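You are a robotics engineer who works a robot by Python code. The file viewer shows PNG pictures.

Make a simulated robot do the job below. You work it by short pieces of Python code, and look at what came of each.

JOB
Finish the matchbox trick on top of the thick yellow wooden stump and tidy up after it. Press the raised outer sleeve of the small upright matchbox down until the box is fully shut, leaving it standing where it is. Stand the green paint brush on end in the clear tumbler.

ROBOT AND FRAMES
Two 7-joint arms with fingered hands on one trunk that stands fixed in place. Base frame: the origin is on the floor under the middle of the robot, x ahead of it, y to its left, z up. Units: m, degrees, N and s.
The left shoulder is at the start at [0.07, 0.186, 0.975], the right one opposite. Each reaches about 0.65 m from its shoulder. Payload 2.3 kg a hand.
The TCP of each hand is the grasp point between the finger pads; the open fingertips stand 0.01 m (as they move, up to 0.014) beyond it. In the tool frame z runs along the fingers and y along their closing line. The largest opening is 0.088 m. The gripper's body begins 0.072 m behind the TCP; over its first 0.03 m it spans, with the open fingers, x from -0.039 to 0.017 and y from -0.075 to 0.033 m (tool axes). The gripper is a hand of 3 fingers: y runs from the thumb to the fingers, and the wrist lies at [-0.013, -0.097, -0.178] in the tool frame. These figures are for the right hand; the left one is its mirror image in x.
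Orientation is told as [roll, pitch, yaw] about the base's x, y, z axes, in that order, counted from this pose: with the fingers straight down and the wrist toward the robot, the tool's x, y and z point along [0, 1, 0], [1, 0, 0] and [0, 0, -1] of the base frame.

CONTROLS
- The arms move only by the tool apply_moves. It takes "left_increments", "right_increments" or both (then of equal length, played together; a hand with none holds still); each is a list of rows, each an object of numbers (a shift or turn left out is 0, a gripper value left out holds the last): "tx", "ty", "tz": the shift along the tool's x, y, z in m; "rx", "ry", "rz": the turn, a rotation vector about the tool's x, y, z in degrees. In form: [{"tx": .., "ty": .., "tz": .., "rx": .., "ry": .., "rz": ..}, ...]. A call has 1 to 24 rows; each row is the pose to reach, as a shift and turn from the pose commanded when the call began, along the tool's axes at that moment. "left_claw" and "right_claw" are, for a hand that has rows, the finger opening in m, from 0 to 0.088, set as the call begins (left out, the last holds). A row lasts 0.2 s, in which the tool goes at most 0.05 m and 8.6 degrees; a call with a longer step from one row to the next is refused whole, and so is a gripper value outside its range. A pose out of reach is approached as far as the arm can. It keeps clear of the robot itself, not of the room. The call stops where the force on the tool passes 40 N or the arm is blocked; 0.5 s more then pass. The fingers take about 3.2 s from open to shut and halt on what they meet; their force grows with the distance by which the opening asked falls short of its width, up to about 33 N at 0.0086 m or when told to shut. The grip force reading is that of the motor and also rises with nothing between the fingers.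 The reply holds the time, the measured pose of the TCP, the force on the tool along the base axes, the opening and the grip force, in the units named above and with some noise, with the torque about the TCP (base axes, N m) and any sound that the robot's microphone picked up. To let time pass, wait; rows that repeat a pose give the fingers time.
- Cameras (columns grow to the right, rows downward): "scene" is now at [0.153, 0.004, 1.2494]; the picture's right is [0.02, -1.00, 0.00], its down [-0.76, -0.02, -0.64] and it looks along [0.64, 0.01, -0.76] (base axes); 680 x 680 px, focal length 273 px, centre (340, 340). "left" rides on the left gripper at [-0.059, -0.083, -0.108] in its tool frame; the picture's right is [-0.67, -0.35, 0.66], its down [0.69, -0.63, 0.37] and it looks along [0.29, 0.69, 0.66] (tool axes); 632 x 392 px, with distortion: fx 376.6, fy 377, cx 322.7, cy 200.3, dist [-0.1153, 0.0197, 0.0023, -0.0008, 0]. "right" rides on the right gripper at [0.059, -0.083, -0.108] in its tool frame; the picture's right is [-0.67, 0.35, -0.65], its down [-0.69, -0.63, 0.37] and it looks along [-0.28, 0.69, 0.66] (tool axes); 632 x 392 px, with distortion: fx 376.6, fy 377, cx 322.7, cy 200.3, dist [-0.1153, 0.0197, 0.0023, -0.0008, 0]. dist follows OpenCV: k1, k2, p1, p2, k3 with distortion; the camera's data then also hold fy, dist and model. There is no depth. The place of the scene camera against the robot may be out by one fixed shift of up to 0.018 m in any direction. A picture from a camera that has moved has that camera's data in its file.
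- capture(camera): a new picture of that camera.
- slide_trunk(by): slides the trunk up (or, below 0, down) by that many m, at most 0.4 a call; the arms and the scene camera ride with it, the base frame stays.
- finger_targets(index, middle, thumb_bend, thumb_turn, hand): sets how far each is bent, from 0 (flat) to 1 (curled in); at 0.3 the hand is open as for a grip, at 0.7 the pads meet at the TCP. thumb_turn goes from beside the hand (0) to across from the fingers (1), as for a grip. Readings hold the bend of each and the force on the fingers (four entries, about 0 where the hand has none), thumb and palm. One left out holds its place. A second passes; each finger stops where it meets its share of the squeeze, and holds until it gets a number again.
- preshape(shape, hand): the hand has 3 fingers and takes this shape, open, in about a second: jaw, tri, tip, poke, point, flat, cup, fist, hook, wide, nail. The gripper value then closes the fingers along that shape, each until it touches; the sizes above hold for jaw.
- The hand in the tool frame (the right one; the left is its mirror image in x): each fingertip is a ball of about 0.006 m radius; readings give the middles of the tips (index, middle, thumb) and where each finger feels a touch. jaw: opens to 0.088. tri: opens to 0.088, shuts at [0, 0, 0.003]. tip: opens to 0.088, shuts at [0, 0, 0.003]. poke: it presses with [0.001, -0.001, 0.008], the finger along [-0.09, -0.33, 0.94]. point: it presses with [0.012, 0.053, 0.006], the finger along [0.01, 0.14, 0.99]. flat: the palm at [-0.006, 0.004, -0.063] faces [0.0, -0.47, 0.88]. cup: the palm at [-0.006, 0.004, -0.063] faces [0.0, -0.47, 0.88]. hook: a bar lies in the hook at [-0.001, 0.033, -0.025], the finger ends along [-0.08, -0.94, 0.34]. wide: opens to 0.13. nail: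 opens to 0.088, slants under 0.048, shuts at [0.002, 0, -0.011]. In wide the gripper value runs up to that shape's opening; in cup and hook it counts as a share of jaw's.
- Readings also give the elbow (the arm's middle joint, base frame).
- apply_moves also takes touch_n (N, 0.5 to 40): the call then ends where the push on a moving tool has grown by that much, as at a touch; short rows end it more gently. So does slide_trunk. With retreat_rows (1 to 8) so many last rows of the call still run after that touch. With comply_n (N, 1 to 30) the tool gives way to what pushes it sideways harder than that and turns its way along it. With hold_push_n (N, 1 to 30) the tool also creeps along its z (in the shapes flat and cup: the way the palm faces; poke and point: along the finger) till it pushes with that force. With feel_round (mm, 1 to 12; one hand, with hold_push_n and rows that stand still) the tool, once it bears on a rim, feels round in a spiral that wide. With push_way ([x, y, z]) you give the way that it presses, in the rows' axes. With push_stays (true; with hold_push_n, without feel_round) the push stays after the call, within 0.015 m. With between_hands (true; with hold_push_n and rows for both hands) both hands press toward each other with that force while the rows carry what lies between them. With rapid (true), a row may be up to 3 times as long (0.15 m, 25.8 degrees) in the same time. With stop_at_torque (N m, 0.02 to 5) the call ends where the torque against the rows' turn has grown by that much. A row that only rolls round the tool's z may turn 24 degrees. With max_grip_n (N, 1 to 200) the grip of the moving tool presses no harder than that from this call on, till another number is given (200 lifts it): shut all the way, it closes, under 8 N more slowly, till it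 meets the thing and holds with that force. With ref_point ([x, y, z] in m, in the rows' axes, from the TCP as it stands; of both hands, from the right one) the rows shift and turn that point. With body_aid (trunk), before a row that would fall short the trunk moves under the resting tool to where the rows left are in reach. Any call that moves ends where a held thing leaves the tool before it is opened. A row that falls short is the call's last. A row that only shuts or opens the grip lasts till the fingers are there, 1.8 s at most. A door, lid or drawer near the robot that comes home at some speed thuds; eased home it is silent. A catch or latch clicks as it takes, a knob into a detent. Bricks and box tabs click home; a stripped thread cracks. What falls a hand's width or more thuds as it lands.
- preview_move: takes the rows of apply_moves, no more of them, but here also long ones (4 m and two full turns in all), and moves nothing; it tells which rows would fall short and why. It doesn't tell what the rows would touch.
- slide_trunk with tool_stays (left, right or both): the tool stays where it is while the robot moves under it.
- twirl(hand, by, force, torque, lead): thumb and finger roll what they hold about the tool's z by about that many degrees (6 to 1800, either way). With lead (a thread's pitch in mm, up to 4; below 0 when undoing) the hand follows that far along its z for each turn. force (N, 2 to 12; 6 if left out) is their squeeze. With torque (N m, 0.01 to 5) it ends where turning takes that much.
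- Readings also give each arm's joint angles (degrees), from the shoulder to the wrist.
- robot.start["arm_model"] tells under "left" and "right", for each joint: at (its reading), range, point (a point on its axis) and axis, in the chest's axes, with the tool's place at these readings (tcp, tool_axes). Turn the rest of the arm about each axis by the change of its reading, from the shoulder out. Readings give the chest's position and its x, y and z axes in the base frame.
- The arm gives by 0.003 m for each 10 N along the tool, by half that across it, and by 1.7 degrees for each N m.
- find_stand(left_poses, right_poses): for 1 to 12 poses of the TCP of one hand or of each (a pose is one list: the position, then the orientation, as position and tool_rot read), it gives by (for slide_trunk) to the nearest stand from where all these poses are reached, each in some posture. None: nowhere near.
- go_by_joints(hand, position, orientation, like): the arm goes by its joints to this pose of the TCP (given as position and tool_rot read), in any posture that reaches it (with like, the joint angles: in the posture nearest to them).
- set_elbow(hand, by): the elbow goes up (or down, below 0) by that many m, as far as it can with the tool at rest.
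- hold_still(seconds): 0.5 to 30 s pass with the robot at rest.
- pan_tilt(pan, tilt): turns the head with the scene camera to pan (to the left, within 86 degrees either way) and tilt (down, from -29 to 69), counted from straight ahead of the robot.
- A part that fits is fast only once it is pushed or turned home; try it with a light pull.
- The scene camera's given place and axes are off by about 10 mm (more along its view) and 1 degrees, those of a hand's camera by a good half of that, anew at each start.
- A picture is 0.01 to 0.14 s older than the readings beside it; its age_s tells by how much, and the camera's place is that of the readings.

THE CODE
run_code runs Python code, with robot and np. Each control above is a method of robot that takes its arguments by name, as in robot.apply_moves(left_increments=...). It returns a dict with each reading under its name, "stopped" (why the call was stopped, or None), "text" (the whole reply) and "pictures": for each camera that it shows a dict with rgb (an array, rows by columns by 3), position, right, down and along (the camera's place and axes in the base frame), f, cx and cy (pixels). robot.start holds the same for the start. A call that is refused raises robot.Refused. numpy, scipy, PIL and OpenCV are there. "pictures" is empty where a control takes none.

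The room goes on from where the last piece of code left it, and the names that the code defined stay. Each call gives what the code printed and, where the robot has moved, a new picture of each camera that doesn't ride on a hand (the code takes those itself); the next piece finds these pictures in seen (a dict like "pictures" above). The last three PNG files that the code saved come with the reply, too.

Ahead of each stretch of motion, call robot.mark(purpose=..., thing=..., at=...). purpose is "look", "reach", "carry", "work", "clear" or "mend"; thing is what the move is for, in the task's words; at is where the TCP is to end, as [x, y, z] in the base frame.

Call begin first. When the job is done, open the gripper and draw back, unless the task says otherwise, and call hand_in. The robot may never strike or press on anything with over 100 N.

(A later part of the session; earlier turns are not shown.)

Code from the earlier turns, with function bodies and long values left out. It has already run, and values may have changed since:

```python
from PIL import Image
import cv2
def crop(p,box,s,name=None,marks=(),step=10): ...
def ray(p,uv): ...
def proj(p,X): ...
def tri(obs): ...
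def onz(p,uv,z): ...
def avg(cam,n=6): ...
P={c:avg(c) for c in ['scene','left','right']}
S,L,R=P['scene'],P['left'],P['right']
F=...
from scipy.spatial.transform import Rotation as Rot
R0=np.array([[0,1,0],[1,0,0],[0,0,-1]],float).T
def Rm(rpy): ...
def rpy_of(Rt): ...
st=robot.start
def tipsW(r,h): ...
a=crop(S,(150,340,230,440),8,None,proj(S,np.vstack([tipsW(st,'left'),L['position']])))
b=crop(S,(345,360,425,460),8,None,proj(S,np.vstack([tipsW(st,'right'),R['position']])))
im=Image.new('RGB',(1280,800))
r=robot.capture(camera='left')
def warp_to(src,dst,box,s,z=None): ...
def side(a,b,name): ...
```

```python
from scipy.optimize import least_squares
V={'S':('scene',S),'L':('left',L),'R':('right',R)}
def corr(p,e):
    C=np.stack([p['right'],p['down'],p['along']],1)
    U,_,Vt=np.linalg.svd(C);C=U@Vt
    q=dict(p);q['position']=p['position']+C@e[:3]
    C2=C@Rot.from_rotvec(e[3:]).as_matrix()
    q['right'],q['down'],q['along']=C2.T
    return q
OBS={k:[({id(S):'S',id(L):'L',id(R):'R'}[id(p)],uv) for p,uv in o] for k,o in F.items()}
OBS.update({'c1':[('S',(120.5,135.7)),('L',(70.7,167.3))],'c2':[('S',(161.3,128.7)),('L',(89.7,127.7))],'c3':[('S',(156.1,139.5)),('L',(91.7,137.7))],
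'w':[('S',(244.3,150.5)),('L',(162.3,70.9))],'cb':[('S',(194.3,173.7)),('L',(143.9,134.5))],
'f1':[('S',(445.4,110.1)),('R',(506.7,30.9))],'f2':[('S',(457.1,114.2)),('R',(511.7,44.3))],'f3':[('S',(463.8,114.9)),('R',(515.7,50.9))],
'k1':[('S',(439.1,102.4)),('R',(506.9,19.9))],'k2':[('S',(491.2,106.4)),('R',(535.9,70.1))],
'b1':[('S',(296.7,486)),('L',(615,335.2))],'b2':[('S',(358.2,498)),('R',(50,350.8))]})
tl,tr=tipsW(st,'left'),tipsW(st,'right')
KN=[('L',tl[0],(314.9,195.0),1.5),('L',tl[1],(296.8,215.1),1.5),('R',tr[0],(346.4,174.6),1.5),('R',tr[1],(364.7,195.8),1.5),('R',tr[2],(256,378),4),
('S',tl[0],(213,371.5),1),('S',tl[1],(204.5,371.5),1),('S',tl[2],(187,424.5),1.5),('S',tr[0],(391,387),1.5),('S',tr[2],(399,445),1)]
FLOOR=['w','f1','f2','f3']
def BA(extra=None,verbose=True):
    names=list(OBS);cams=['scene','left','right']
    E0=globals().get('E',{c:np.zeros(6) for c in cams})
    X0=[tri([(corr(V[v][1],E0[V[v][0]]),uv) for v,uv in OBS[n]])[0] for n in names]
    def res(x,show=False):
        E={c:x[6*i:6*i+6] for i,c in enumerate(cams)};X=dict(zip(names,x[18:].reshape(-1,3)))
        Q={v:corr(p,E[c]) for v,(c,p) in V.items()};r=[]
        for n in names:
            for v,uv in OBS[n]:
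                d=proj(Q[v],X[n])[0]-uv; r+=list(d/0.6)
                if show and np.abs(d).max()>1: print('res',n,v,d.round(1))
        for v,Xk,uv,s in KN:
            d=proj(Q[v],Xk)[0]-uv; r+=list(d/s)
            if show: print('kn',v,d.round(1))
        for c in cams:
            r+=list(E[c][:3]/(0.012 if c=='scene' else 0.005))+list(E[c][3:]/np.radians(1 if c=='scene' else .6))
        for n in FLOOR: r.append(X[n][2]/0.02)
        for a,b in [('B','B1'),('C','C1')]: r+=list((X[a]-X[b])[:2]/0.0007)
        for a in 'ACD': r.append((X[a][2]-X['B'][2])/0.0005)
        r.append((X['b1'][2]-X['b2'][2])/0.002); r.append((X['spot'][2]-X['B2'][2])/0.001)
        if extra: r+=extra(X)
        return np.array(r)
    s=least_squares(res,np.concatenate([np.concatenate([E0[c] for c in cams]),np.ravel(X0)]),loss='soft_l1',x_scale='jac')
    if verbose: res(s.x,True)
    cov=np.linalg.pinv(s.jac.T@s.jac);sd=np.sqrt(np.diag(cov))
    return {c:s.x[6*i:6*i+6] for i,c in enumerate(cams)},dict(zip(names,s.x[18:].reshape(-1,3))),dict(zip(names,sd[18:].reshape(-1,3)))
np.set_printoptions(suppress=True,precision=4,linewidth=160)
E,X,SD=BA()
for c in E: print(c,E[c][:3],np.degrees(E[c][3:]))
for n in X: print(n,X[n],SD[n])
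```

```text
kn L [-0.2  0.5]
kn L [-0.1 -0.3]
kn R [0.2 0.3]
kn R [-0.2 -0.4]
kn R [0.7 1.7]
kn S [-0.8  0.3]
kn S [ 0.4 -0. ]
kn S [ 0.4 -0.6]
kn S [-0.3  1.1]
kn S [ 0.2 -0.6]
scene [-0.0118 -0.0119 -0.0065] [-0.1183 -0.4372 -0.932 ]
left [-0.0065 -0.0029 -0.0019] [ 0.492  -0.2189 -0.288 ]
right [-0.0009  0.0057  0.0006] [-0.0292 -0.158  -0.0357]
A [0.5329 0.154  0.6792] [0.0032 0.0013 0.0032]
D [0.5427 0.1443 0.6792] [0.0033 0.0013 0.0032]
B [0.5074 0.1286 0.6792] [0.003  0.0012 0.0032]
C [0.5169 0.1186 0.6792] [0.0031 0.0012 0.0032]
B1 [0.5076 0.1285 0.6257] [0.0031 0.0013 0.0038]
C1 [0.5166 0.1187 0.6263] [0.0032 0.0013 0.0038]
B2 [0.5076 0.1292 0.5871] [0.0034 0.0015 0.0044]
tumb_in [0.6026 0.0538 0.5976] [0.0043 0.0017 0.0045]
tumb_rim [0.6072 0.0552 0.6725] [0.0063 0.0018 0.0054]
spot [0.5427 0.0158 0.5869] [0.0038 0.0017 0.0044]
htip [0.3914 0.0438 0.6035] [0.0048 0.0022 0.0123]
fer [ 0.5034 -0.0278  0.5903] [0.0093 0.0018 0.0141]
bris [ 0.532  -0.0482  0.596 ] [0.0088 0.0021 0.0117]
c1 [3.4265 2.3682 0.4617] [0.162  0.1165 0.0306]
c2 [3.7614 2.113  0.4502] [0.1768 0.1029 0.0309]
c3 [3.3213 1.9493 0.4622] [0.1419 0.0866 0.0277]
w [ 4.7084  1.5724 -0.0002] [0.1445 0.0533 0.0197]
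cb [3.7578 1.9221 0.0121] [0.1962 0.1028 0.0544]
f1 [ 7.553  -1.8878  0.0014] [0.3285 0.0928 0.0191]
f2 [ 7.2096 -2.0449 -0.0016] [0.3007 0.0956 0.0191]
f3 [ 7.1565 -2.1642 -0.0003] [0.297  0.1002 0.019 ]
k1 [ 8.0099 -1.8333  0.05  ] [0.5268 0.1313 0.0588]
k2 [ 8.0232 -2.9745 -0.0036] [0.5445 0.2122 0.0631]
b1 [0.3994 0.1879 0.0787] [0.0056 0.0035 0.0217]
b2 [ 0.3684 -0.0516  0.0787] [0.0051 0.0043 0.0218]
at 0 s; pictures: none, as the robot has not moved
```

```python
Q={v:corr(p,E[c]) for v,(c,p) in V.items()}
ZS=0.587
def cpx(x0,y0,s,pts): return [(x0+a/s-.5,y0+b/s-.5) for a,b in pts]
RIM={'L':cpx(450,0,7,[(183,2),(120,75),(85,180),(110,262),(200,307),(330,280),(450,222),(560,125),(605,30)]),
'R':cpx(40,0,5,[(750,170),(780,108),(850,88),(950,117),(1040,195),(1085,305),(1062,372),(1005,397),(900,360),(800,272)]),
'S':cpx(280,330,10,[(374,235),(415,148),(520,113),(625,150),(661,230),(620,310),(520,343),(420,313)])}
def fit_rim():
    f=lambda x:[np.linalg.norm(onz(Q[v],uv,x[2])[:2]-x[:2])-x[3] for v in RIM for uv in RIM[v]]
    s=least_squares(f,[.6,.05,.675,.035]);return s.x,np.abs(s.fun).max()
print(fit_rim())
for n,z in [('htip',.594),('fer',.6),('bris',.6)]:
    print(n,[onz(Q[v],uv,z) for v,uv in OBS[n]])
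# brush widths in the right view
for a,b in [((90,1014),(95,1086)),((400,962),(405,1055)),((660,910),(670,1028)),((750,902),(757,1016)),((880,887),(890,992))]:
    u=cpx(40,0,5,[a,b]);c=onz(Q['R'],np.mean(u,0),.599);d=np.linalg.norm(c-Q['R']['position'])
    print(c,np.linalg.norm(ray(Q['R'],u[0])[1]-ray(Q['R'],u[1])[1])*d)
AM=st['arm_model']
def fk(h,q,chest=None,full=False):
    m=AM[h];Rr=np.eye(3);t=np.zeros(3);pts=[]
    for i in range(7):
        a=np.array(m['axis'][i]);a=a/np.linalg.norm(a);p=np.array(m['point'][i])
        pts.append(Rr@p+t)
        Ri=Rot.from_rotvec(a*np.radians(q[i]-m['at'][i])).as_matrix()
        t=t+Rr@(p-Ri@p);Rr=Rr@Ri
    C=np.array(st['chest axes']).T;c=np.array(st['chest position']) if chest is None else np.array(chest)
    pos=c+C@(Rr@np.array(m['tcp'])+t);Rt=C@Rr@np.array(m['tool_axes']).T
    return (pos,Rt,np.array(pts)@C.T+c) if full else (pos,Rt)
def ik(h,pos,Rt,q0,dz=0,w=1e-5):
    rg=np.array(AM[h]['range']);ch=np.array(st['chest position'])+[0,0,dz];q0=np.clip(q0,rg[:,0]+1.1,rg[:,1]-1.1)
    def f(q):
        p,Rr=fk(h,q,ch);return np.r_[p-pos,0.2*Rot.from_matrix(Rr@Rt.T).as_rotvec(),w*(q-q0)]
    s=least_squares(f,q0,bounds=(rg[:,0]+1,rg[:,1]-1));return s.x,np.linalg.norm(s.fun[:6])
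print(fk('left',st['left_joint angles']))
for uv in [(269,402),(387,402),(330,352),(335,458),(283,440),(370,355)]: print(onz(Q['S'],uv,ZS))
```

```text
(array([0.6052, 0.0537, 0.6781, 0.0389]), np.float64(0.001502490781689618))
htip [array([0.3947, 0.0456, 0.594 ]), array([0.3947, 0.0442, 0.594 ])]
fer [array([ 0.497 , -0.0275,  0.6   ]), array([ 0.4983, -0.0268,  0.6   ])]
bris [array([ 0.529, -0.048,  0.6  ]), array([ 0.5296, -0.0466,  0.6   ])]
[0.3962 0.0416 0.599 ] 0.011963662207505743
[0.4386 0.0123 0.599 ] 0.016981931197062355
[ 0.4821 -0.0163  0.599 ] 0.023696823557731693
[ 0.498  -0.0276  0.599 ] 0.023638939915434462
[ 0.5247 -0.0451  0.599 ] 0.02303722206709206
(array([0.3688, 0.261 , 0.8474]), array([[-0.0004,  1.    ,  0.0012],
       [ 1.    ,  0.0004,  0.0001],
       [ 0.0001,  0.0012, -1.    ]]))
[0.4963 0.218  0.587 ]
[ 0.5103 -0.1015  0.587 ]
[0.6739 0.064  0.587 ]
[0.3588 0.0319 0.587 ]
[0.3959 0.1623 0.587 ]
[ 0.6678 -0.0601  0.587 ]
at 0 s; pictures: none, as the robot has not moved
```

```python
from scipy.spatial.transform import Slerp
BOX=np.mean([X[k] for k in 'ABCD'],0);print(BOX)
def path_ik(h,poses,q0,dz,n=8):
    q=np.array(q0,float)
    for (p0,R0_),(p1,R1) in zip(poses[:-1],poses[1:]):
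        sl=Slerp([0,1],Rot.from_matrix([R0_,R1]));worst=0
        for t in np.linspace(0,1,n+1)[1:]:
            q,e=ik(h,np.array(p0)*(1-t)+np.array(p1)*t,sl(t).as_matrix(),q,dz);worst=max(worst,e)
        print(h,dz,q.round(0),round(worst,4),'elbow',fk(h,q,np.array(st['chest position'])+[0,0,dz],True)[2][3])
Rp=Rm([0,-28,-45]);pad=np.array([0,0.075,-0.016])
pre=BOX+[0,0,.025]-Rp@pad;end=BOX+[0,0,-.04]-Rp@pad
Rg=Rm([0,0,56]);pg=np.array([.495,-.025,.598])
Rf=Rot.from_euler('z',20,degrees=True).as_matrix()@Rg@Rot.from_euler('y',-80,degrees=True).as_matrix()
tipf=np.array([.605,.054,.597])+0.01*Rf[:,2]*[1,1,0];pf=tipf-Rf[:,0]*.125
print(pre,end,pf,rpy_of(Rf))
for dz in [0,-.1,-.15]:
    path_ik('left',[(np.array(st['left_position'])+[0,0,dz],Rm([0,0,0])),(pre,Rp),(end,Rp)],st['left_joint angles'],dz)
    path_ik('right',[(np.array(st['right_position'])+[0,0,dz],Rm([0,0,0])),(pg+[0,0,.05],Rg),(pg,Rg),(pg+[0,0,.05],Rg),(pf+[0,0,.11],Rf),(pf,Rf)],st['right_joint angles'],dz)
print(robot.find_stand(left_poses=[list(pre)+[0,-28,-45],list(end)+[0,-28,-45]],right_poses=[list(pg)+[0,0,56],list(pf)+list(rpy_of(Rf)),list(pf+[0,0,.11])+list(rpy_of(Rf))])['text'])
```

```text
[0.525  0.1364 0.6792]
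[0.4835 0.1779 0.6549] [0.4835 0.1779 0.5899] [0.6356 0.0464 0.7201] [-80.   0.  76.]
left 0 [ 89.  33.  19.  70. -94.  46.  21.] 0.0 elbow [0.2645 0.3061 0.9491]
left 0 [ 68.  25.  21.  44. -94.  52.  30.] 0.0 elbow [0.2575 0.2767 0.8772]
right 0 [ 92.  -0.  24.  52.  21. -21. -78.] 0.0 elbow [ 0.2989 -0.1744  0.9602]
right 0 [ 76.  -4.  23.  31.  20. -27. -78.] 0.0 elbow [ 0.2856 -0.16    0.8999]
right 0 [ 92.  -0.  24.  52.  21. -21. -78.] 0.0 elbow [ 0.2989 -0.1744  0.9601]
right 0 [ 96. -21.  14.  42.   2.  28. -97.] 0.0 elbow [ 0.2819 -0.0967  0.9757]
right 0 [ 67. -22.   7.  12. -10.  23. -90.] 0.0228 elbow [ 0.2562 -0.0978  0.8726]
left -0.1 [ 73.  63.  86.  90. -32. -17. -72.] 0.0 elbow [0.1872 0.3809 0.8379]
left -0.1 [ 53.  56. 101.  79. -26. -19. -89.] 0.0 elbow [0.1893 0.3644 0.7912]
right -0.1 [115.  -4.  14.  67.  37. -27. -80.] 0.0 elbow [ 0.2863 -0.1644  0.949 ]
right -0.1 [104.  -3.  16.  62.  37. -23. -84.] 0.0 elbow [ 0.2961 -0.1667  0.9103]
right -0.1 [115.  -4.  14.  67.  37. -27. -80.] 0.0 elbow [ 0.2863 -0.1644  0.949 ]
right -0.1 [ 116.  -20.   19.   52.   10.   20. -101.] 0.0 elbow [ 0.2705 -0.1016  0.9491]
right -0.1 [  93.  -20.   17.   39.    0.   28. -100.] 0.0 elbow [ 0.2826 -0.0991  0.8647]
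left -0.15 [ 96.  65.  67.  95. -29. -17. -65.] 0.0 elbow [0.1857 0.3852 0.8287]
left -0.15 [ 73.  62.  83.  88. -22. -16. -83.] 0.0 elbow [0.1907 0.3779 0.7841]
right -0.15 [124.  -8.   8.  69.  44. -35. -78.] 0.0 elbow [ 0.2707 -0.1509  0.9309]
right -0.15 [115.  -6.  10.  67.  45. -29. -84.] 0.0 elbow [ 0.2848 -0.1561  0.9004]
right -0.15 [124.  -8.   8.  69.  44. -35. -78.] 0.0 elbow [ 0.2707 -0.151   0.9309]
right -0.15 [ 123.  -20.   19.   50.   17.   12. -106.] 0.0 elbow [ 0.2609 -0.1017  0.9212]
right -0.15 [ 105.  -18.   21.   49.    4.   26. -104.] 0.0 elbow [ 0.2824 -0.105   0.8587]
by: None
at 0 s; pictures: scene
```

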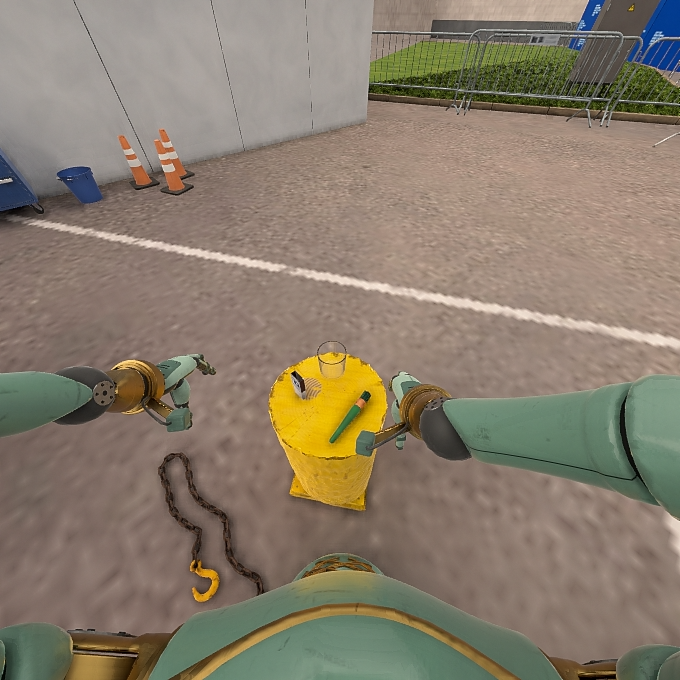

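```python
def pose(p,Rt): return [float(v) for v in list(p)+list(rpy_of(Rt))]
print(robot.find_stand(left_poses=[pose(pre,Rp),pose(end,Rp)])['text'])
print(robot.find_stand(right_poses=[pose(pg,Rg)])['text'])
for yw in [0,20,35,50]:
    Rf=Rot.from_euler('z',yw,degrees=True).as_matrix()@Rg@Rot.from_euler('y',-80,degrees=True).as_matrix()
    tipf=np.array([.605,.054,.597])+0.01*Rf[:,2]*[1,1,0];pf=tipf-Rf[:,0]*.125
    print(yw,robot.find_stand(right_poses=[pose(pf,Rf)])['text'],robot.find_stand(right_poses=[pose(pf+[0,0,.11],Rf)])['text'],robot.find_stand(left_poses=[pose(pre,Rp),pose(end,Rp)],right_poses=[pose(pg,Rg),pose(pf,Rf),pose(pf+[0,0,.11],Rf)])['text'])
    path_ik('right',[(pg+[0,0,.05],Rg),(pf+[0,0,.11],Rf),(pf,Rf)],[115,-4,14,67,37,-27,-80],-.12)
```

```text
by: -0.2
by: -0.2
0 by: None by: None by: None
right -0.12 [ 105.  -22.   48.   33. -131.  -40.   13.] 0.0 elbow [ 0.2721 -0.0837  0.8944]
right -0.12 [  84.  -22.   58.   25. -163.  -41.   24.] 0.0043 elbow [ 0.2719 -0.0815  0.82  ]
20 by: -0.2 by: -0.1 by: None
right -0.12 [ 119.  -20.   18.   52.   11.   17. -100.] 0.0 elbow [ 0.2658 -0.1002  0.9393]
right -0.12 [ 99. -20.  16.  44.   2.  28. -99.] 0.0 elbow [ 0.2826 -0.0991  0.8647]
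35 by: -0.2 by: -0.1 by: None
right -0.12 [ 104.    1.   61.   48.  -15.    4. -128.] 0.0 elbow [ 0.2942 -0.1681  0.9011]
right -0.12 [  76.    0.   92.   40.  -44.    2. -140.] 0.0 elbow [ 0.2921 -0.1623  0.8013]
50 by: None by: None by: None
right -0.12 [  96.   -3.   73.   24.    3.  -28. -162.] 0.0 elbow [ 0.2965 -0.1515  0.8716]
right -0.12 [  72.  -10.  146.   15.  -68.  -34. -171.] 0.0059 elbow [ 0.2874 -0.132   0.8035]
at 0 s; pictures: scene
```

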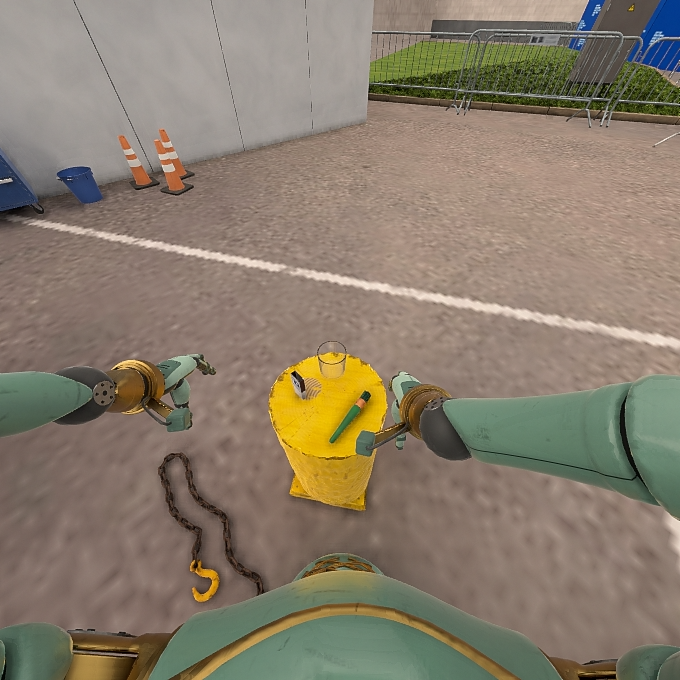

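```python
robot.mark(purpose="reach",thing="raised outer sleeve of the matchbox",at=[float(v) for v in pre])
r=robot.slide_trunk(by=-0.15);print(r['stopped'])
r=robot.preshape(shape='flat',hand='left');print(r['text']);r1=r
P1={c:avg(c) for c in ['scene','left','right']}
crop(P1['scene'],(140,280,440,480),4,'a.png',step=20)
crop(P1['left'],(0,0,632,392),2,'b.png',proj(corr(P1['left'],E['left']),tipsW(r,'left')),step=50)
crop(P1['right'],(0,0,632,392),2,'c.png',step=50)
```

```text
None
t: 3.3
left_position: [0.3737, 0.2613, 0.6972]
left_tool_rot: [-0.2, 0.1, 0.0]
left_contact_force: [0.5, 0.3, 0.2]
left_ft_torque: [0.0, -0.04, 0.0]
left_finger_gap: 0.0002
left_finger_force: 0.0
left_shape: flat
left_bend: [0.04, 0.03, 0.32, 0.09]
left_finger forces: [0.1, 0.0, 0.0, 0.0, 0.0, 0.1]
left_fingertips: [[-0.0086, 0.0756, -0.0152], [0.0088, 0.0863, -0.0132], [-0.041, 0.0428, -0.0379]]
left_joint angles: [169.7, 18.2, -16.3, 130.6, -18.8, 0.6, -5.5]
left_elbow: [0.1305, 0.2644, 1.0327]
right_position: [0.3604, -0.0727, 0.6864]
right_tool_rot: [-0.1, 0.0, 0.0]
right_contact_force: [0.5, -0.5, 0.2]
right_ft_torque: [-0.04, 0.01, 0.03]
right_finger_gap: 0.0878
right_finger_force: 0.0
right_shape: jaw
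right_bend: [0.3, 0.3, 0.3, 0.97]
right_finger forces: [0.0, 0.0, 0.0, 0.0, 0.0, 0.0]
right_fingertips: [[0.0049, 0.0492, 0.0023], [-0.0092, 0.0499, 0.0033], [-0.0004, -0.05, 0.0018]]
right_joint angles: [162.1, -3.1, 29.2, 133.0, 78.2, 22.4, -57.1]
right_elbow: [0.1576, -0.1639, 1.0385]
trunk travel left (down, up): [-0.383, 0.457]
chest position: [0.0021, 0.0003, 0.8244]
chest axes: [[1.0, 0.0, -0.0034], [0.0, 1.0, -0.0014], [0.0034, 0.0014, 1.0]]
head pan, tilt: [1.3, 49.7]
at 3 s; pictures: scene, a.png, b.png, c.png
```

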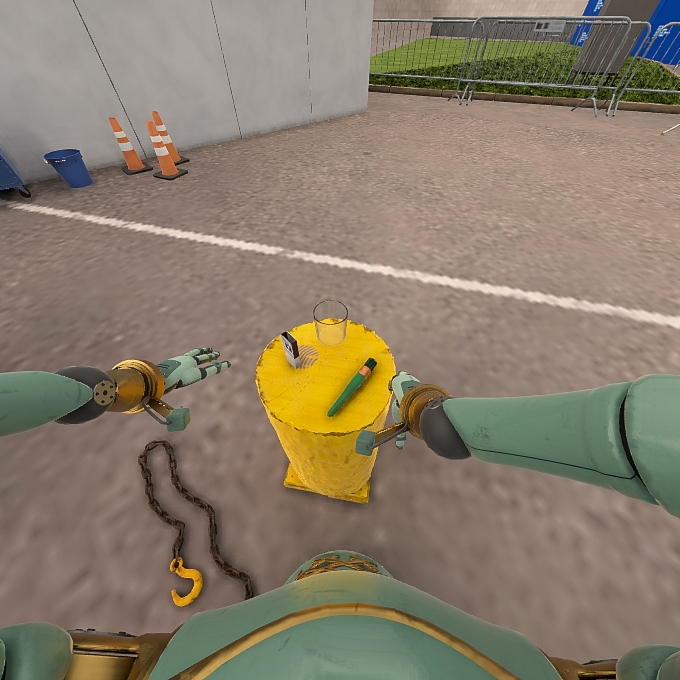

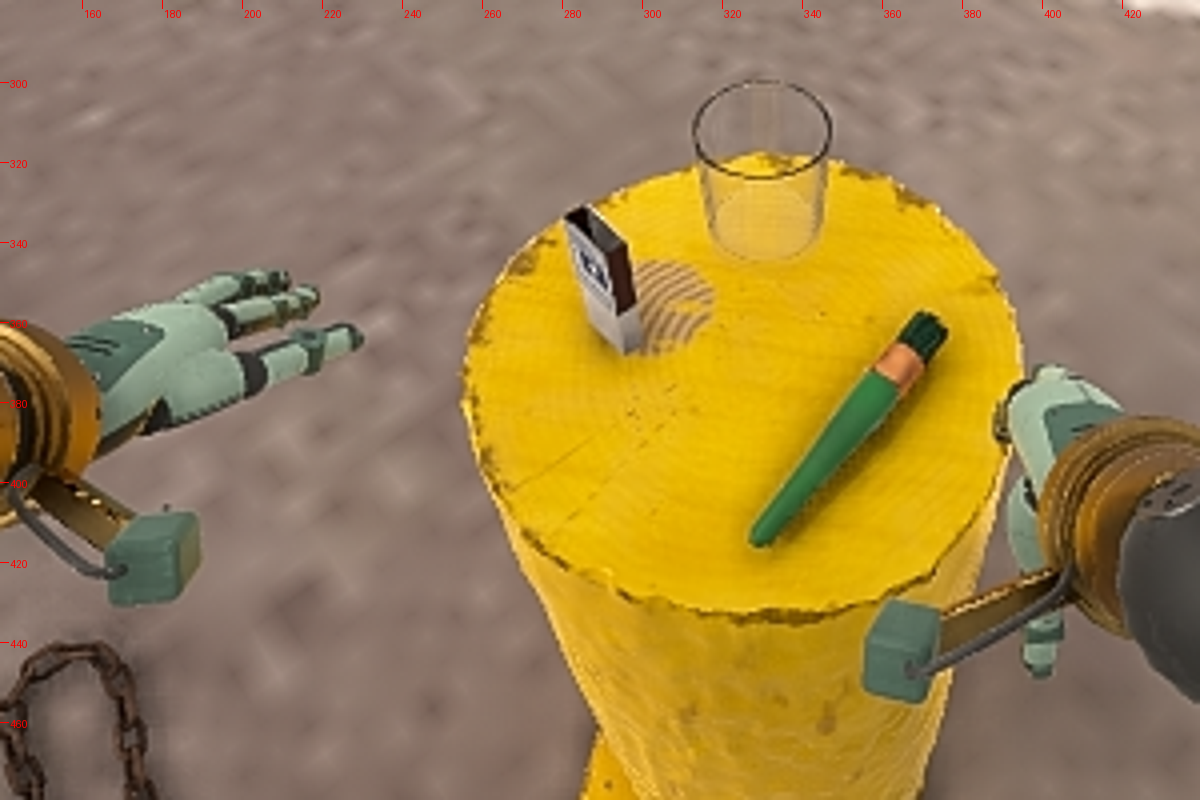

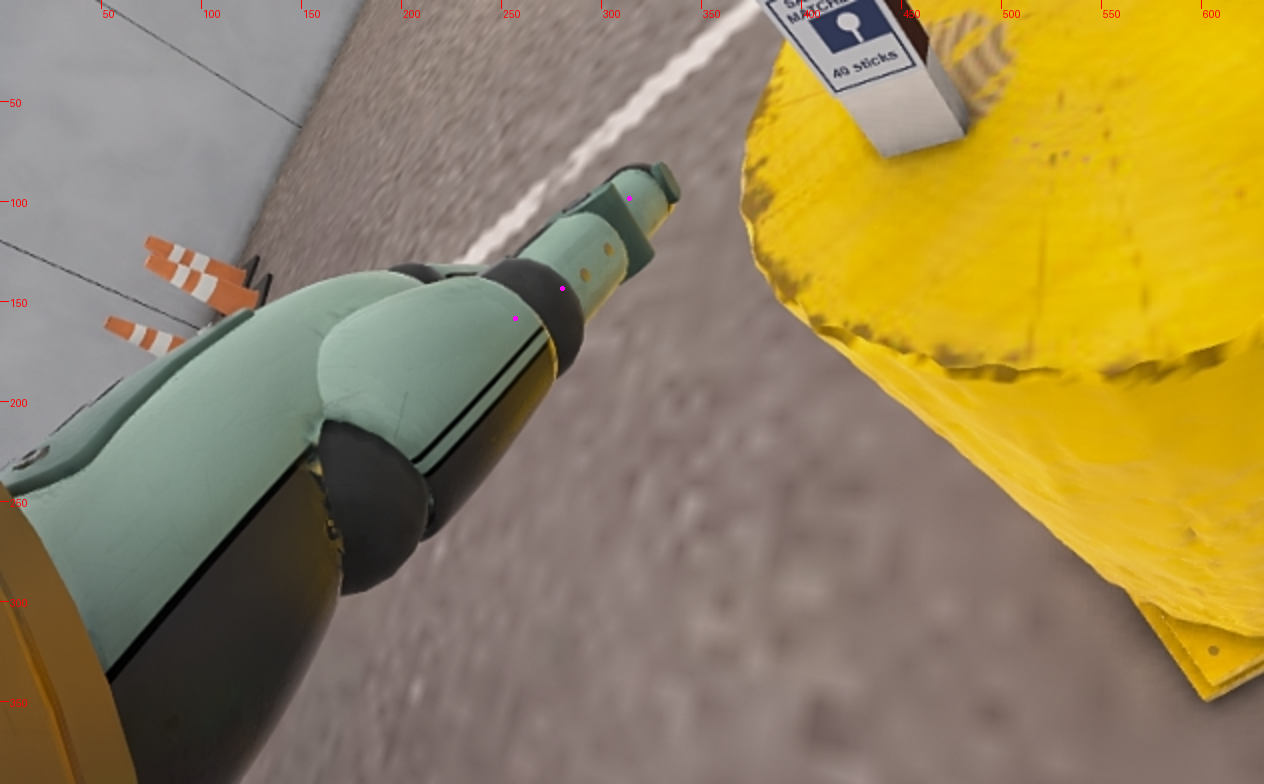

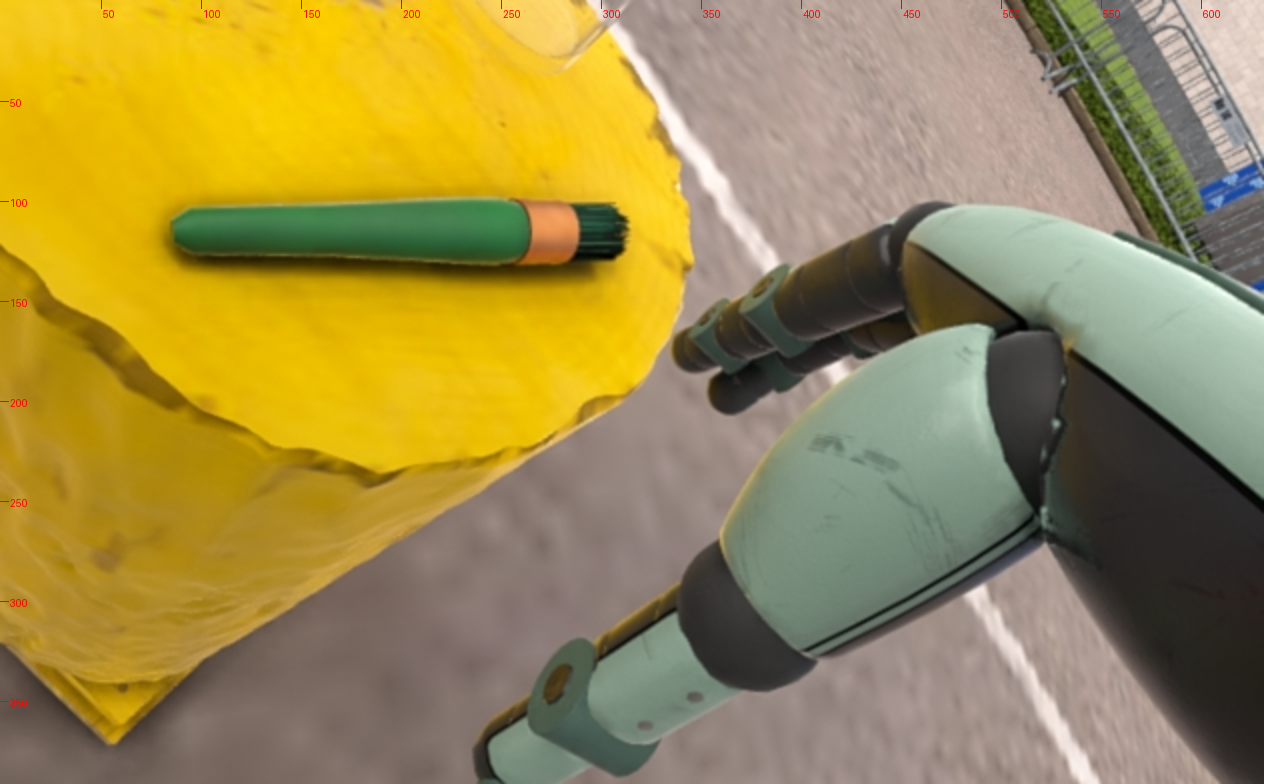

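```python
def in_tool(p,r,h):
    Rt=Rm(r[h+'_tool_rot']);q=dict(p);q['position']=Rt.T@(p['position']-r[h+'_position'])
    for k in ['right','down','along']: q[k]=Rt.T@p[k]
    return q
qt=in_tool(Q['R'],st,'right')
for n,uv,xs in [('dip',(352.5,158.2),(.011,.013,.015)),('pip',(381.3,142.7),(.013,.015,.017)),('mcp',(466,121),(.009,.011,.013))]:
    o,d=ray(qt,uv);print(n,[o+d*(x-o[0])/d[0] for x in xs])
crop(P1['scene'],(160,335,240,395),12,'a.png',proj(corr(P1['scene'],E['scene']),tipsW(r1,'left')))
ks=['A','B','C','D','B1','C1','B2','spot','htip','fer','bris']
side(crop(P1['scene'],(270,290,385,425),7,None,proj(corr(P1['scene'],E['scene']),[X[k] for k in ks])),crop(P1['left'],(400,0,500,100),7,None,proj(corr(P1['left'],E['left']),[X[k] for k in ks])),'b.png')
crop(P1['right'],(70,0,330,150),5,'c.png',proj(corr(P1['right'],E['right']),[X[k] for k in ks]))
```

```text
dip [array([ 0.011 ,  0.0474, -0.0081]), array([ 0.013 ,  0.0413, -0.0125]), array([ 0.015 ,  0.0351, -0.017 ])]
pip [array([ 0.013 ,  0.0387, -0.0298]), array([ 0.015 ,  0.0327, -0.0334]), array([ 0.017 ,  0.0267, -0.037 ])]
mcp [array([ 0.009 ,  0.0254, -0.0662]), array([ 0.011 ,  0.0205, -0.0679]), array([ 0.013 ,  0.0156, -0.0695])]
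at 3 s; pictures: a.png, b.png, c.png
```

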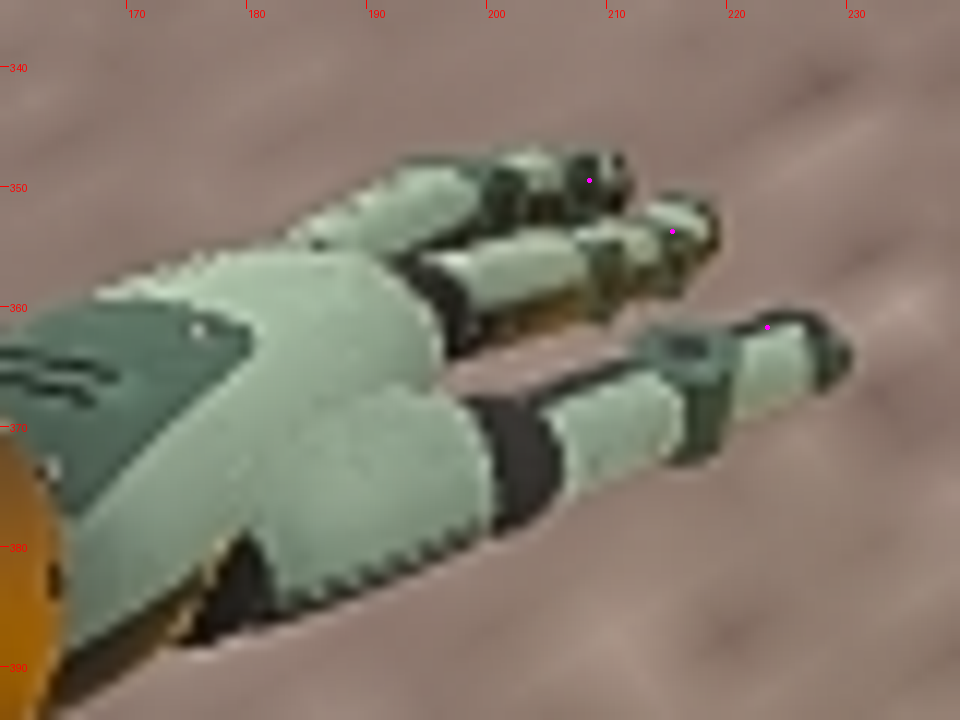

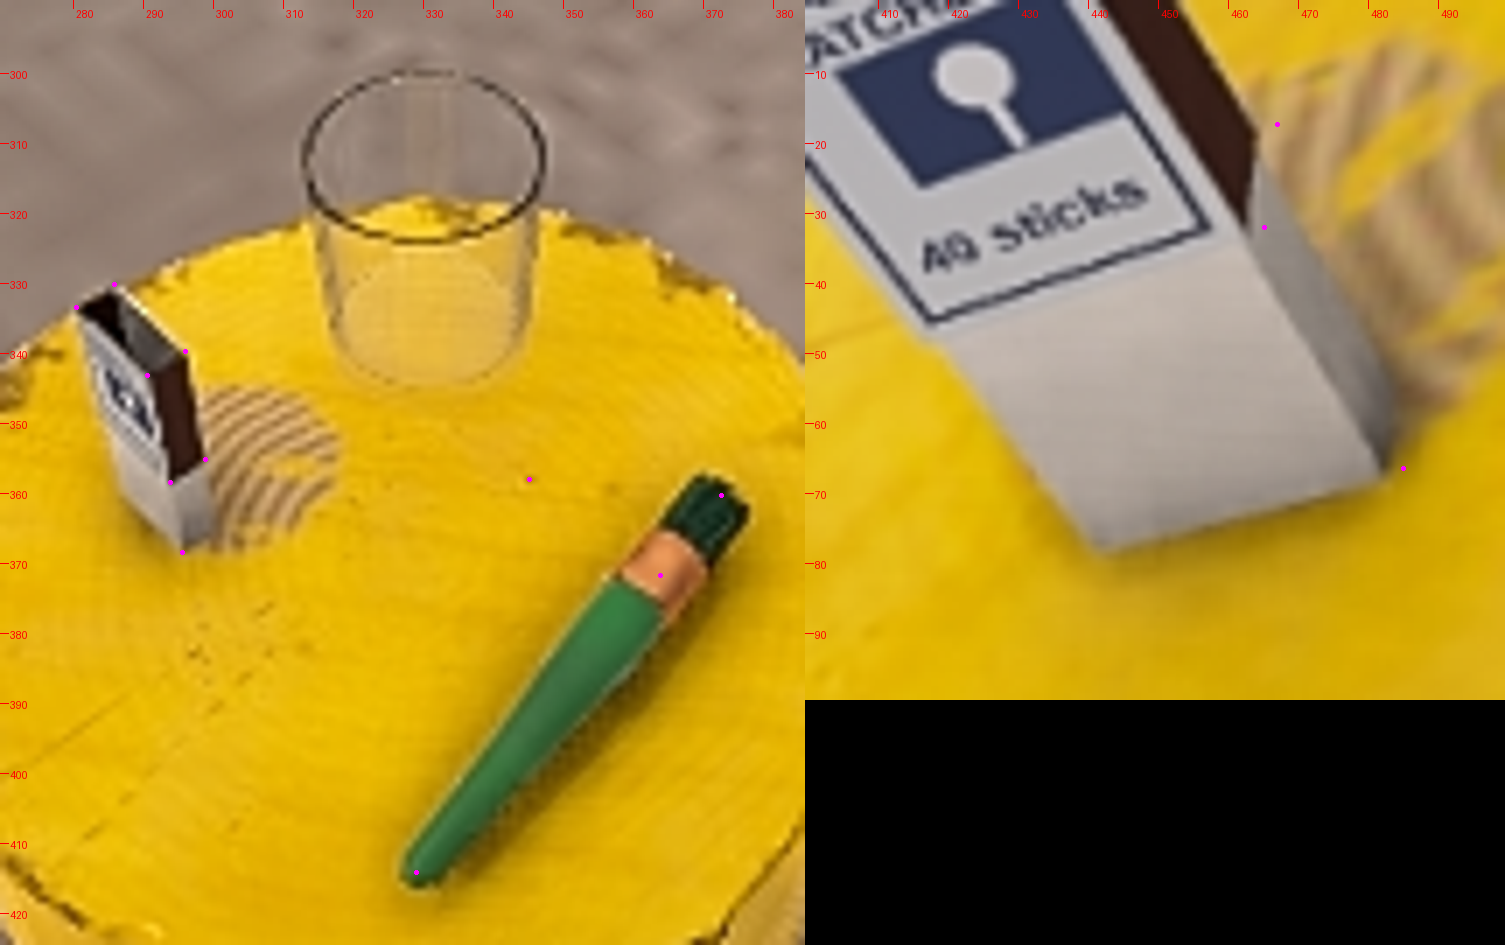

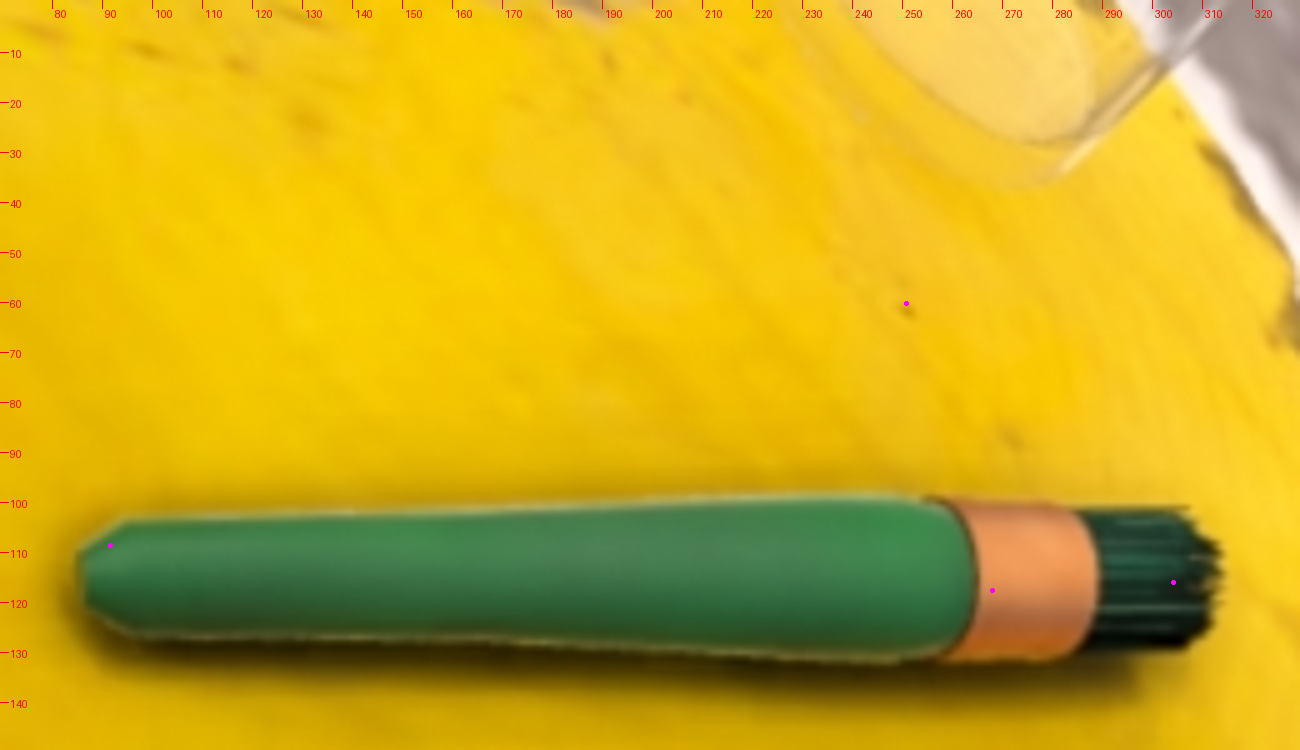

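```python
V.update({'S1':('scene',P1['scene']),'L1':('left',P1['left']),'R1':('right',P1['right'])})
def add(v,d):
    for k,uv in d.items(): OBS.setdefault(k,[]).append((v,uv))
add('L1',{'B1':(462.6,32.1),'C1':(464.4,18.5),'B2':(482.4,67.6),'b1':(606.5,324.8),'w':(150.3,63.5)})
add('R1',{'spot':(250.9,61.7),'spot2':(271.7,87.1),'spot3':(191.3,11.9),'b2':(61,343.3)})
add('R',{'spot2':(197.3,163.3),'spot3':(132.7,110.5)})
add('S1',{'A':(280.5,333.8),'D':(285.8,330.4),'C':(296.1,339.8),'B':(290.9,343.4),'B1':(293.9,358.5),'C1':(298.6,355.4),'spot':(345,358)})
for k in ['htip','fer','bris','tumb_rim']: OBS.pop(k)
ex=lambda X:[(X[k][2]-X['spot'][2])/0.0007 for k in ['spot2','spot3']]
E,X,SD=BA(ex)
for c in E: print(c,E[c][:3],np.degrees(E[c][3:]))
for n in ['A','B','C','D','B1','C1','B2','spot','spot2','tumb_in']: print(n,X[n],SD[n])
BOX=np.mean([X[k] for k in 'ABCD'],0);print(BOX)
def cur(r,h): return np.array(r[h+'_position']),Rm(r[h+'_tool_rot'])
def rows_of(base,poses):
    p0,Rb=base;out=[]
    for p,Rt in poses:
        t=Rb.T@(p-p0);w=Rot.from_matrix(Rb.T@Rt).as_rotvec(degrees=True)
        out.append(dict(zip(['tx','ty','tz','rx','ry','rz'],[float(v) for v in np.r_[t,w]])))
    return out
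def ease(n,k=0.6):
    t=np.arange(1,n+1)/n;return (1-k)*t+k*(3*t*t-2*t**3)
def bez(pts,t):
    pts=[np.array(p,float) for p in pts]
    while len(pts)>1: pts=[a*(1-t)+b*t for a,b in zip(pts[:-1],pts[1:])]
    return pts[0]
def arc(base,ctrl,R1,n,ref=np.zeros(3),rot=lambda t:t):
    p0,Rb=base;sl=Slerp([0,1],Rot.from_matrix([Rb,R1]));out=[]
    for t in ease(n):
        Rt=sl(min(1,max(0,rot(t)))).as_matrix();out.append((bez([p0+Rb@ref]+list(ctrl),t)-Rt@ref,Rt))
    return out
Rp=Rm([0,-44,-45])
uu=np.array([0,.719,.695]);nn=np.array([0,-.695,.719])
pad=np.array([-0.0076,0.0756,-0.0152])-0.013*uu+0.006*nn
b=cur(r1,'left')
tgt=BOX+[0,0,0.018]
poses=arc(b,[tgt+[-0.02,0.025,0.025],tgt],Rp,11,pad)
rowsL=rows_of(b,poses)
for p,Rt in poses: print(p+Rt@pad,p+Rt@np.array(r1['left_fingertips'][2]),p+Rt@np.array([-.059,-.083,-.108]))
print(robot.preview_move(left_increments=rowsL+rows_of(b,[(poses[-1][0]-[0,0,.03],Rp),(poses[-1][0]-[0,0,.062],Rp)]))['text'])
```

```text
kn L [-0.7  0.8]
kn L [-0.5  0.1]
kn R [0.3 0.7]
kn R [-0.1 -0.1]
kn R [1.7 1.4]
kn S [-0.1  0.5]
kn S [1.1 0.2]
kn S [ 1.1 -0.9]
kn S [-0.6  1.1]
kn S [-0.1 -1.1]
scene [-0.0104 -0.009  -0.0092] [ 0.2636 -0.5721 -0.8679]
left [-0.0047 -0.0027 -0.0017] [ 0.6002 -0.6981 -0.136 ]
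right [-0.0015  0.0062  0.0004] [ 0.1897 -0.0008  0.0118]
A [0.5345 0.1548 0.6786] [0.0024 0.001  0.0018]
B [0.5089 0.1295 0.6786] [0.0022 0.0009 0.0017]
C [0.5186 0.1196 0.6786] [0.0023 0.0009 0.0017]
D [0.5443 0.1452 0.6786] [0.0025 0.001  0.0018]
B1 [0.5092 0.1296 0.6255] [0.0022 0.0009 0.0018]
C1 [0.5186 0.12   0.6253] [0.0023 0.0009 0.0017]
B2 [0.5108 0.1308 0.5849] [0.0024 0.0009 0.0019]
spot [0.5461 0.0161 0.5842] [0.0026 0.0009 0.0017]
spot2 [ 0.5431 -0.0119  0.5842] [0.0027 0.0009 0.0018]
tumb_in [0.6054 0.0548 0.5963] [0.0032 0.0012 0.0025]
[0.5266 0.1373 0.6786]
[0.4428 0.2447 0.7174] [0.4217 0.2124 0.7353] [0.2929 0.2005 0.8012]
[0.4527 0.2319 0.7177] [0.4289 0.2013 0.7351] [0.2963 0.198  0.794 ]
[0.4643 0.2169 0.7176] [0.4373 0.1885 0.734 ] [0.3011 0.1961 0.7838]
[0.4765 0.2012 0.7169] [0.4461 0.1756 0.7319] [0.3076 0.1956 0.7704]
[0.4884 0.186  0.7153] [0.4546 0.1636 0.7285] [0.3157 0.1966 0.7544]
[0.4991 0.1723 0.7129] [0.4625 0.1534 0.7237] [0.3254 0.1992 0.7364]
[0.5082 0.1606 0.7097] [0.4693 0.1453 0.718 ] [0.3361 0.2029 0.7175]
[0.5154 0.1514 0.7061] [0.4749 0.1395 0.7117] [0.3473 0.2073 0.6989]
[0.5208 0.1446 0.7024] [0.4793 0.1356 0.7055] [0.3579 0.2116 0.6822]
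[0.5244 0.14   0.699 ] [0.4824 0.1334 0.7   ] [0.3668 0.2154 0.6685]
[0.5266 0.1373 0.6966] [0.4843 0.1323 0.6961] [0.3732 0.218  0.6591]
every row is in reach
left fingertips at the last pose, as now bent (base frame): [[0.533, 0.126, 0.64], [0.551, 0.133, 0.646], [0.482, 0.132, 0.634]]
at 3 s; pictures: scene
```

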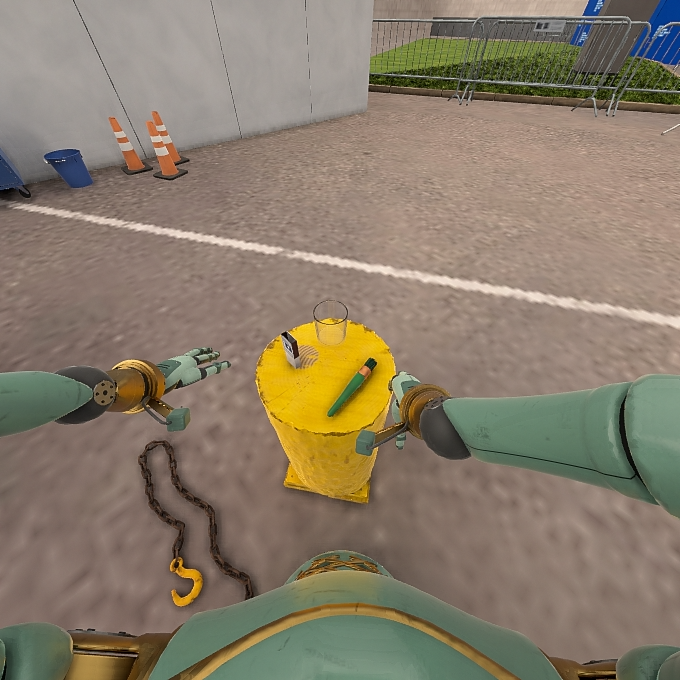

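```python
fl=lambda v:[round(float(x),4) for x in v]
robot.mark(purpose="reach",thing="raised outer sleeve of the matchbox",at=fl(poses[-1][0]))
r2=robot.apply_moves(left_increments=rowsL);print(r2['text'])
print(cur(r2,'left')[0]+cur(r2,'left')[1]@pad,tipsW(r2,'left'))
P2={c:avg(c) for c in ['scene','left']}
ks=['A','B','C','D','B1','C1','B2','spot']
crop(P2['scene'],(220,280,360,400),8,'a.png',proj(corr(P2['scene'],E['scene']),np.vstack([tipsW(r2,'left'),[X[k] for k in ks]])))
crop(P2['left'],(0,0,632,392),2,'b.png',proj(corr(P2['left'],E['left']),np.vstack([tipsW(r2,'left'),[X[k] for k in ks]])),step=50)
```

```text
t: 6.7
left_position: [0.5075, 0.1638, 0.6377]
left_tool_rot: [0.4, -43.8, -45.2]
left_contact_force: [-0.5, -0.2, 0.7]
left_ft_torque: [0.0, -0.01, 0.03]
left_finger_gap: 0.0002
left_finger_force: 0.1
left_shape: flat
left_bend: [0.01, 0.0, 0.71, 0.0]
left_finger forces: [0.0, 0.1, 0.0, 0.1, 0.1, 0.0]
left_fingertips: [[-0.0093, 0.0781, -0.0163], [0.0092, 0.0889, -0.0164], [-0.0344, 0.0466, -0.0404]]
left_joint angles: [101.1, 52.6, 39.1, 86.2, -110.8, 36.0, 24.1]
left_elbow: [0.2222, 0.3592, 0.8377]
right_position: [0.3605, -0.0726, 0.6865]
right_tool_rot: [-0.1, 0.0, 0.0]
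right_contact_force: [-0.5, -0.1, -0.7]
right_ft_torque: [0.01, -0.03, -0.01]
right_finger_gap: 0.0878
right_finger_force: 0.1
right_shape: jaw
right_bend: [0.3, 0.3, 0.3, 0.97]
right_finger forces: [0.1, 0.0, 0.0, 0.0, 0.0, 0.0]
right_fingertips: [[0.0049, 0.0492, 0.0023], [-0.0092, 0.0499, 0.0033], [-0.0004, -0.05, 0.0018]]
right_joint angles: [162.2, -3.0, 29.3, 133.2, 77.9, 22.5, -57.0]
right_elbow: [0.1612, -0.1624, 1.0349]
left joints allow a turn about the tool's z of: [80.0, -20.0]
trunk travel left (down, up): [-0.383, 0.457]
chest position: [0.0036, 0.0012, 0.8255]
chest axes: [[1.0, 0.0, -0.0043], [0.0, 1.0, -0.0019], [0.0043, 0.0019, 1.0]]
head pan, tilt: [1.3, 49.7]
[0.5239 0.1363 0.695 ] [[0.5326 0.1251 0.7035]
 [0.5511 0.1328 0.7111]
 [0.487  0.1352 0.6989]]
at 7 s; pictures: scene, a.png, b.png
```

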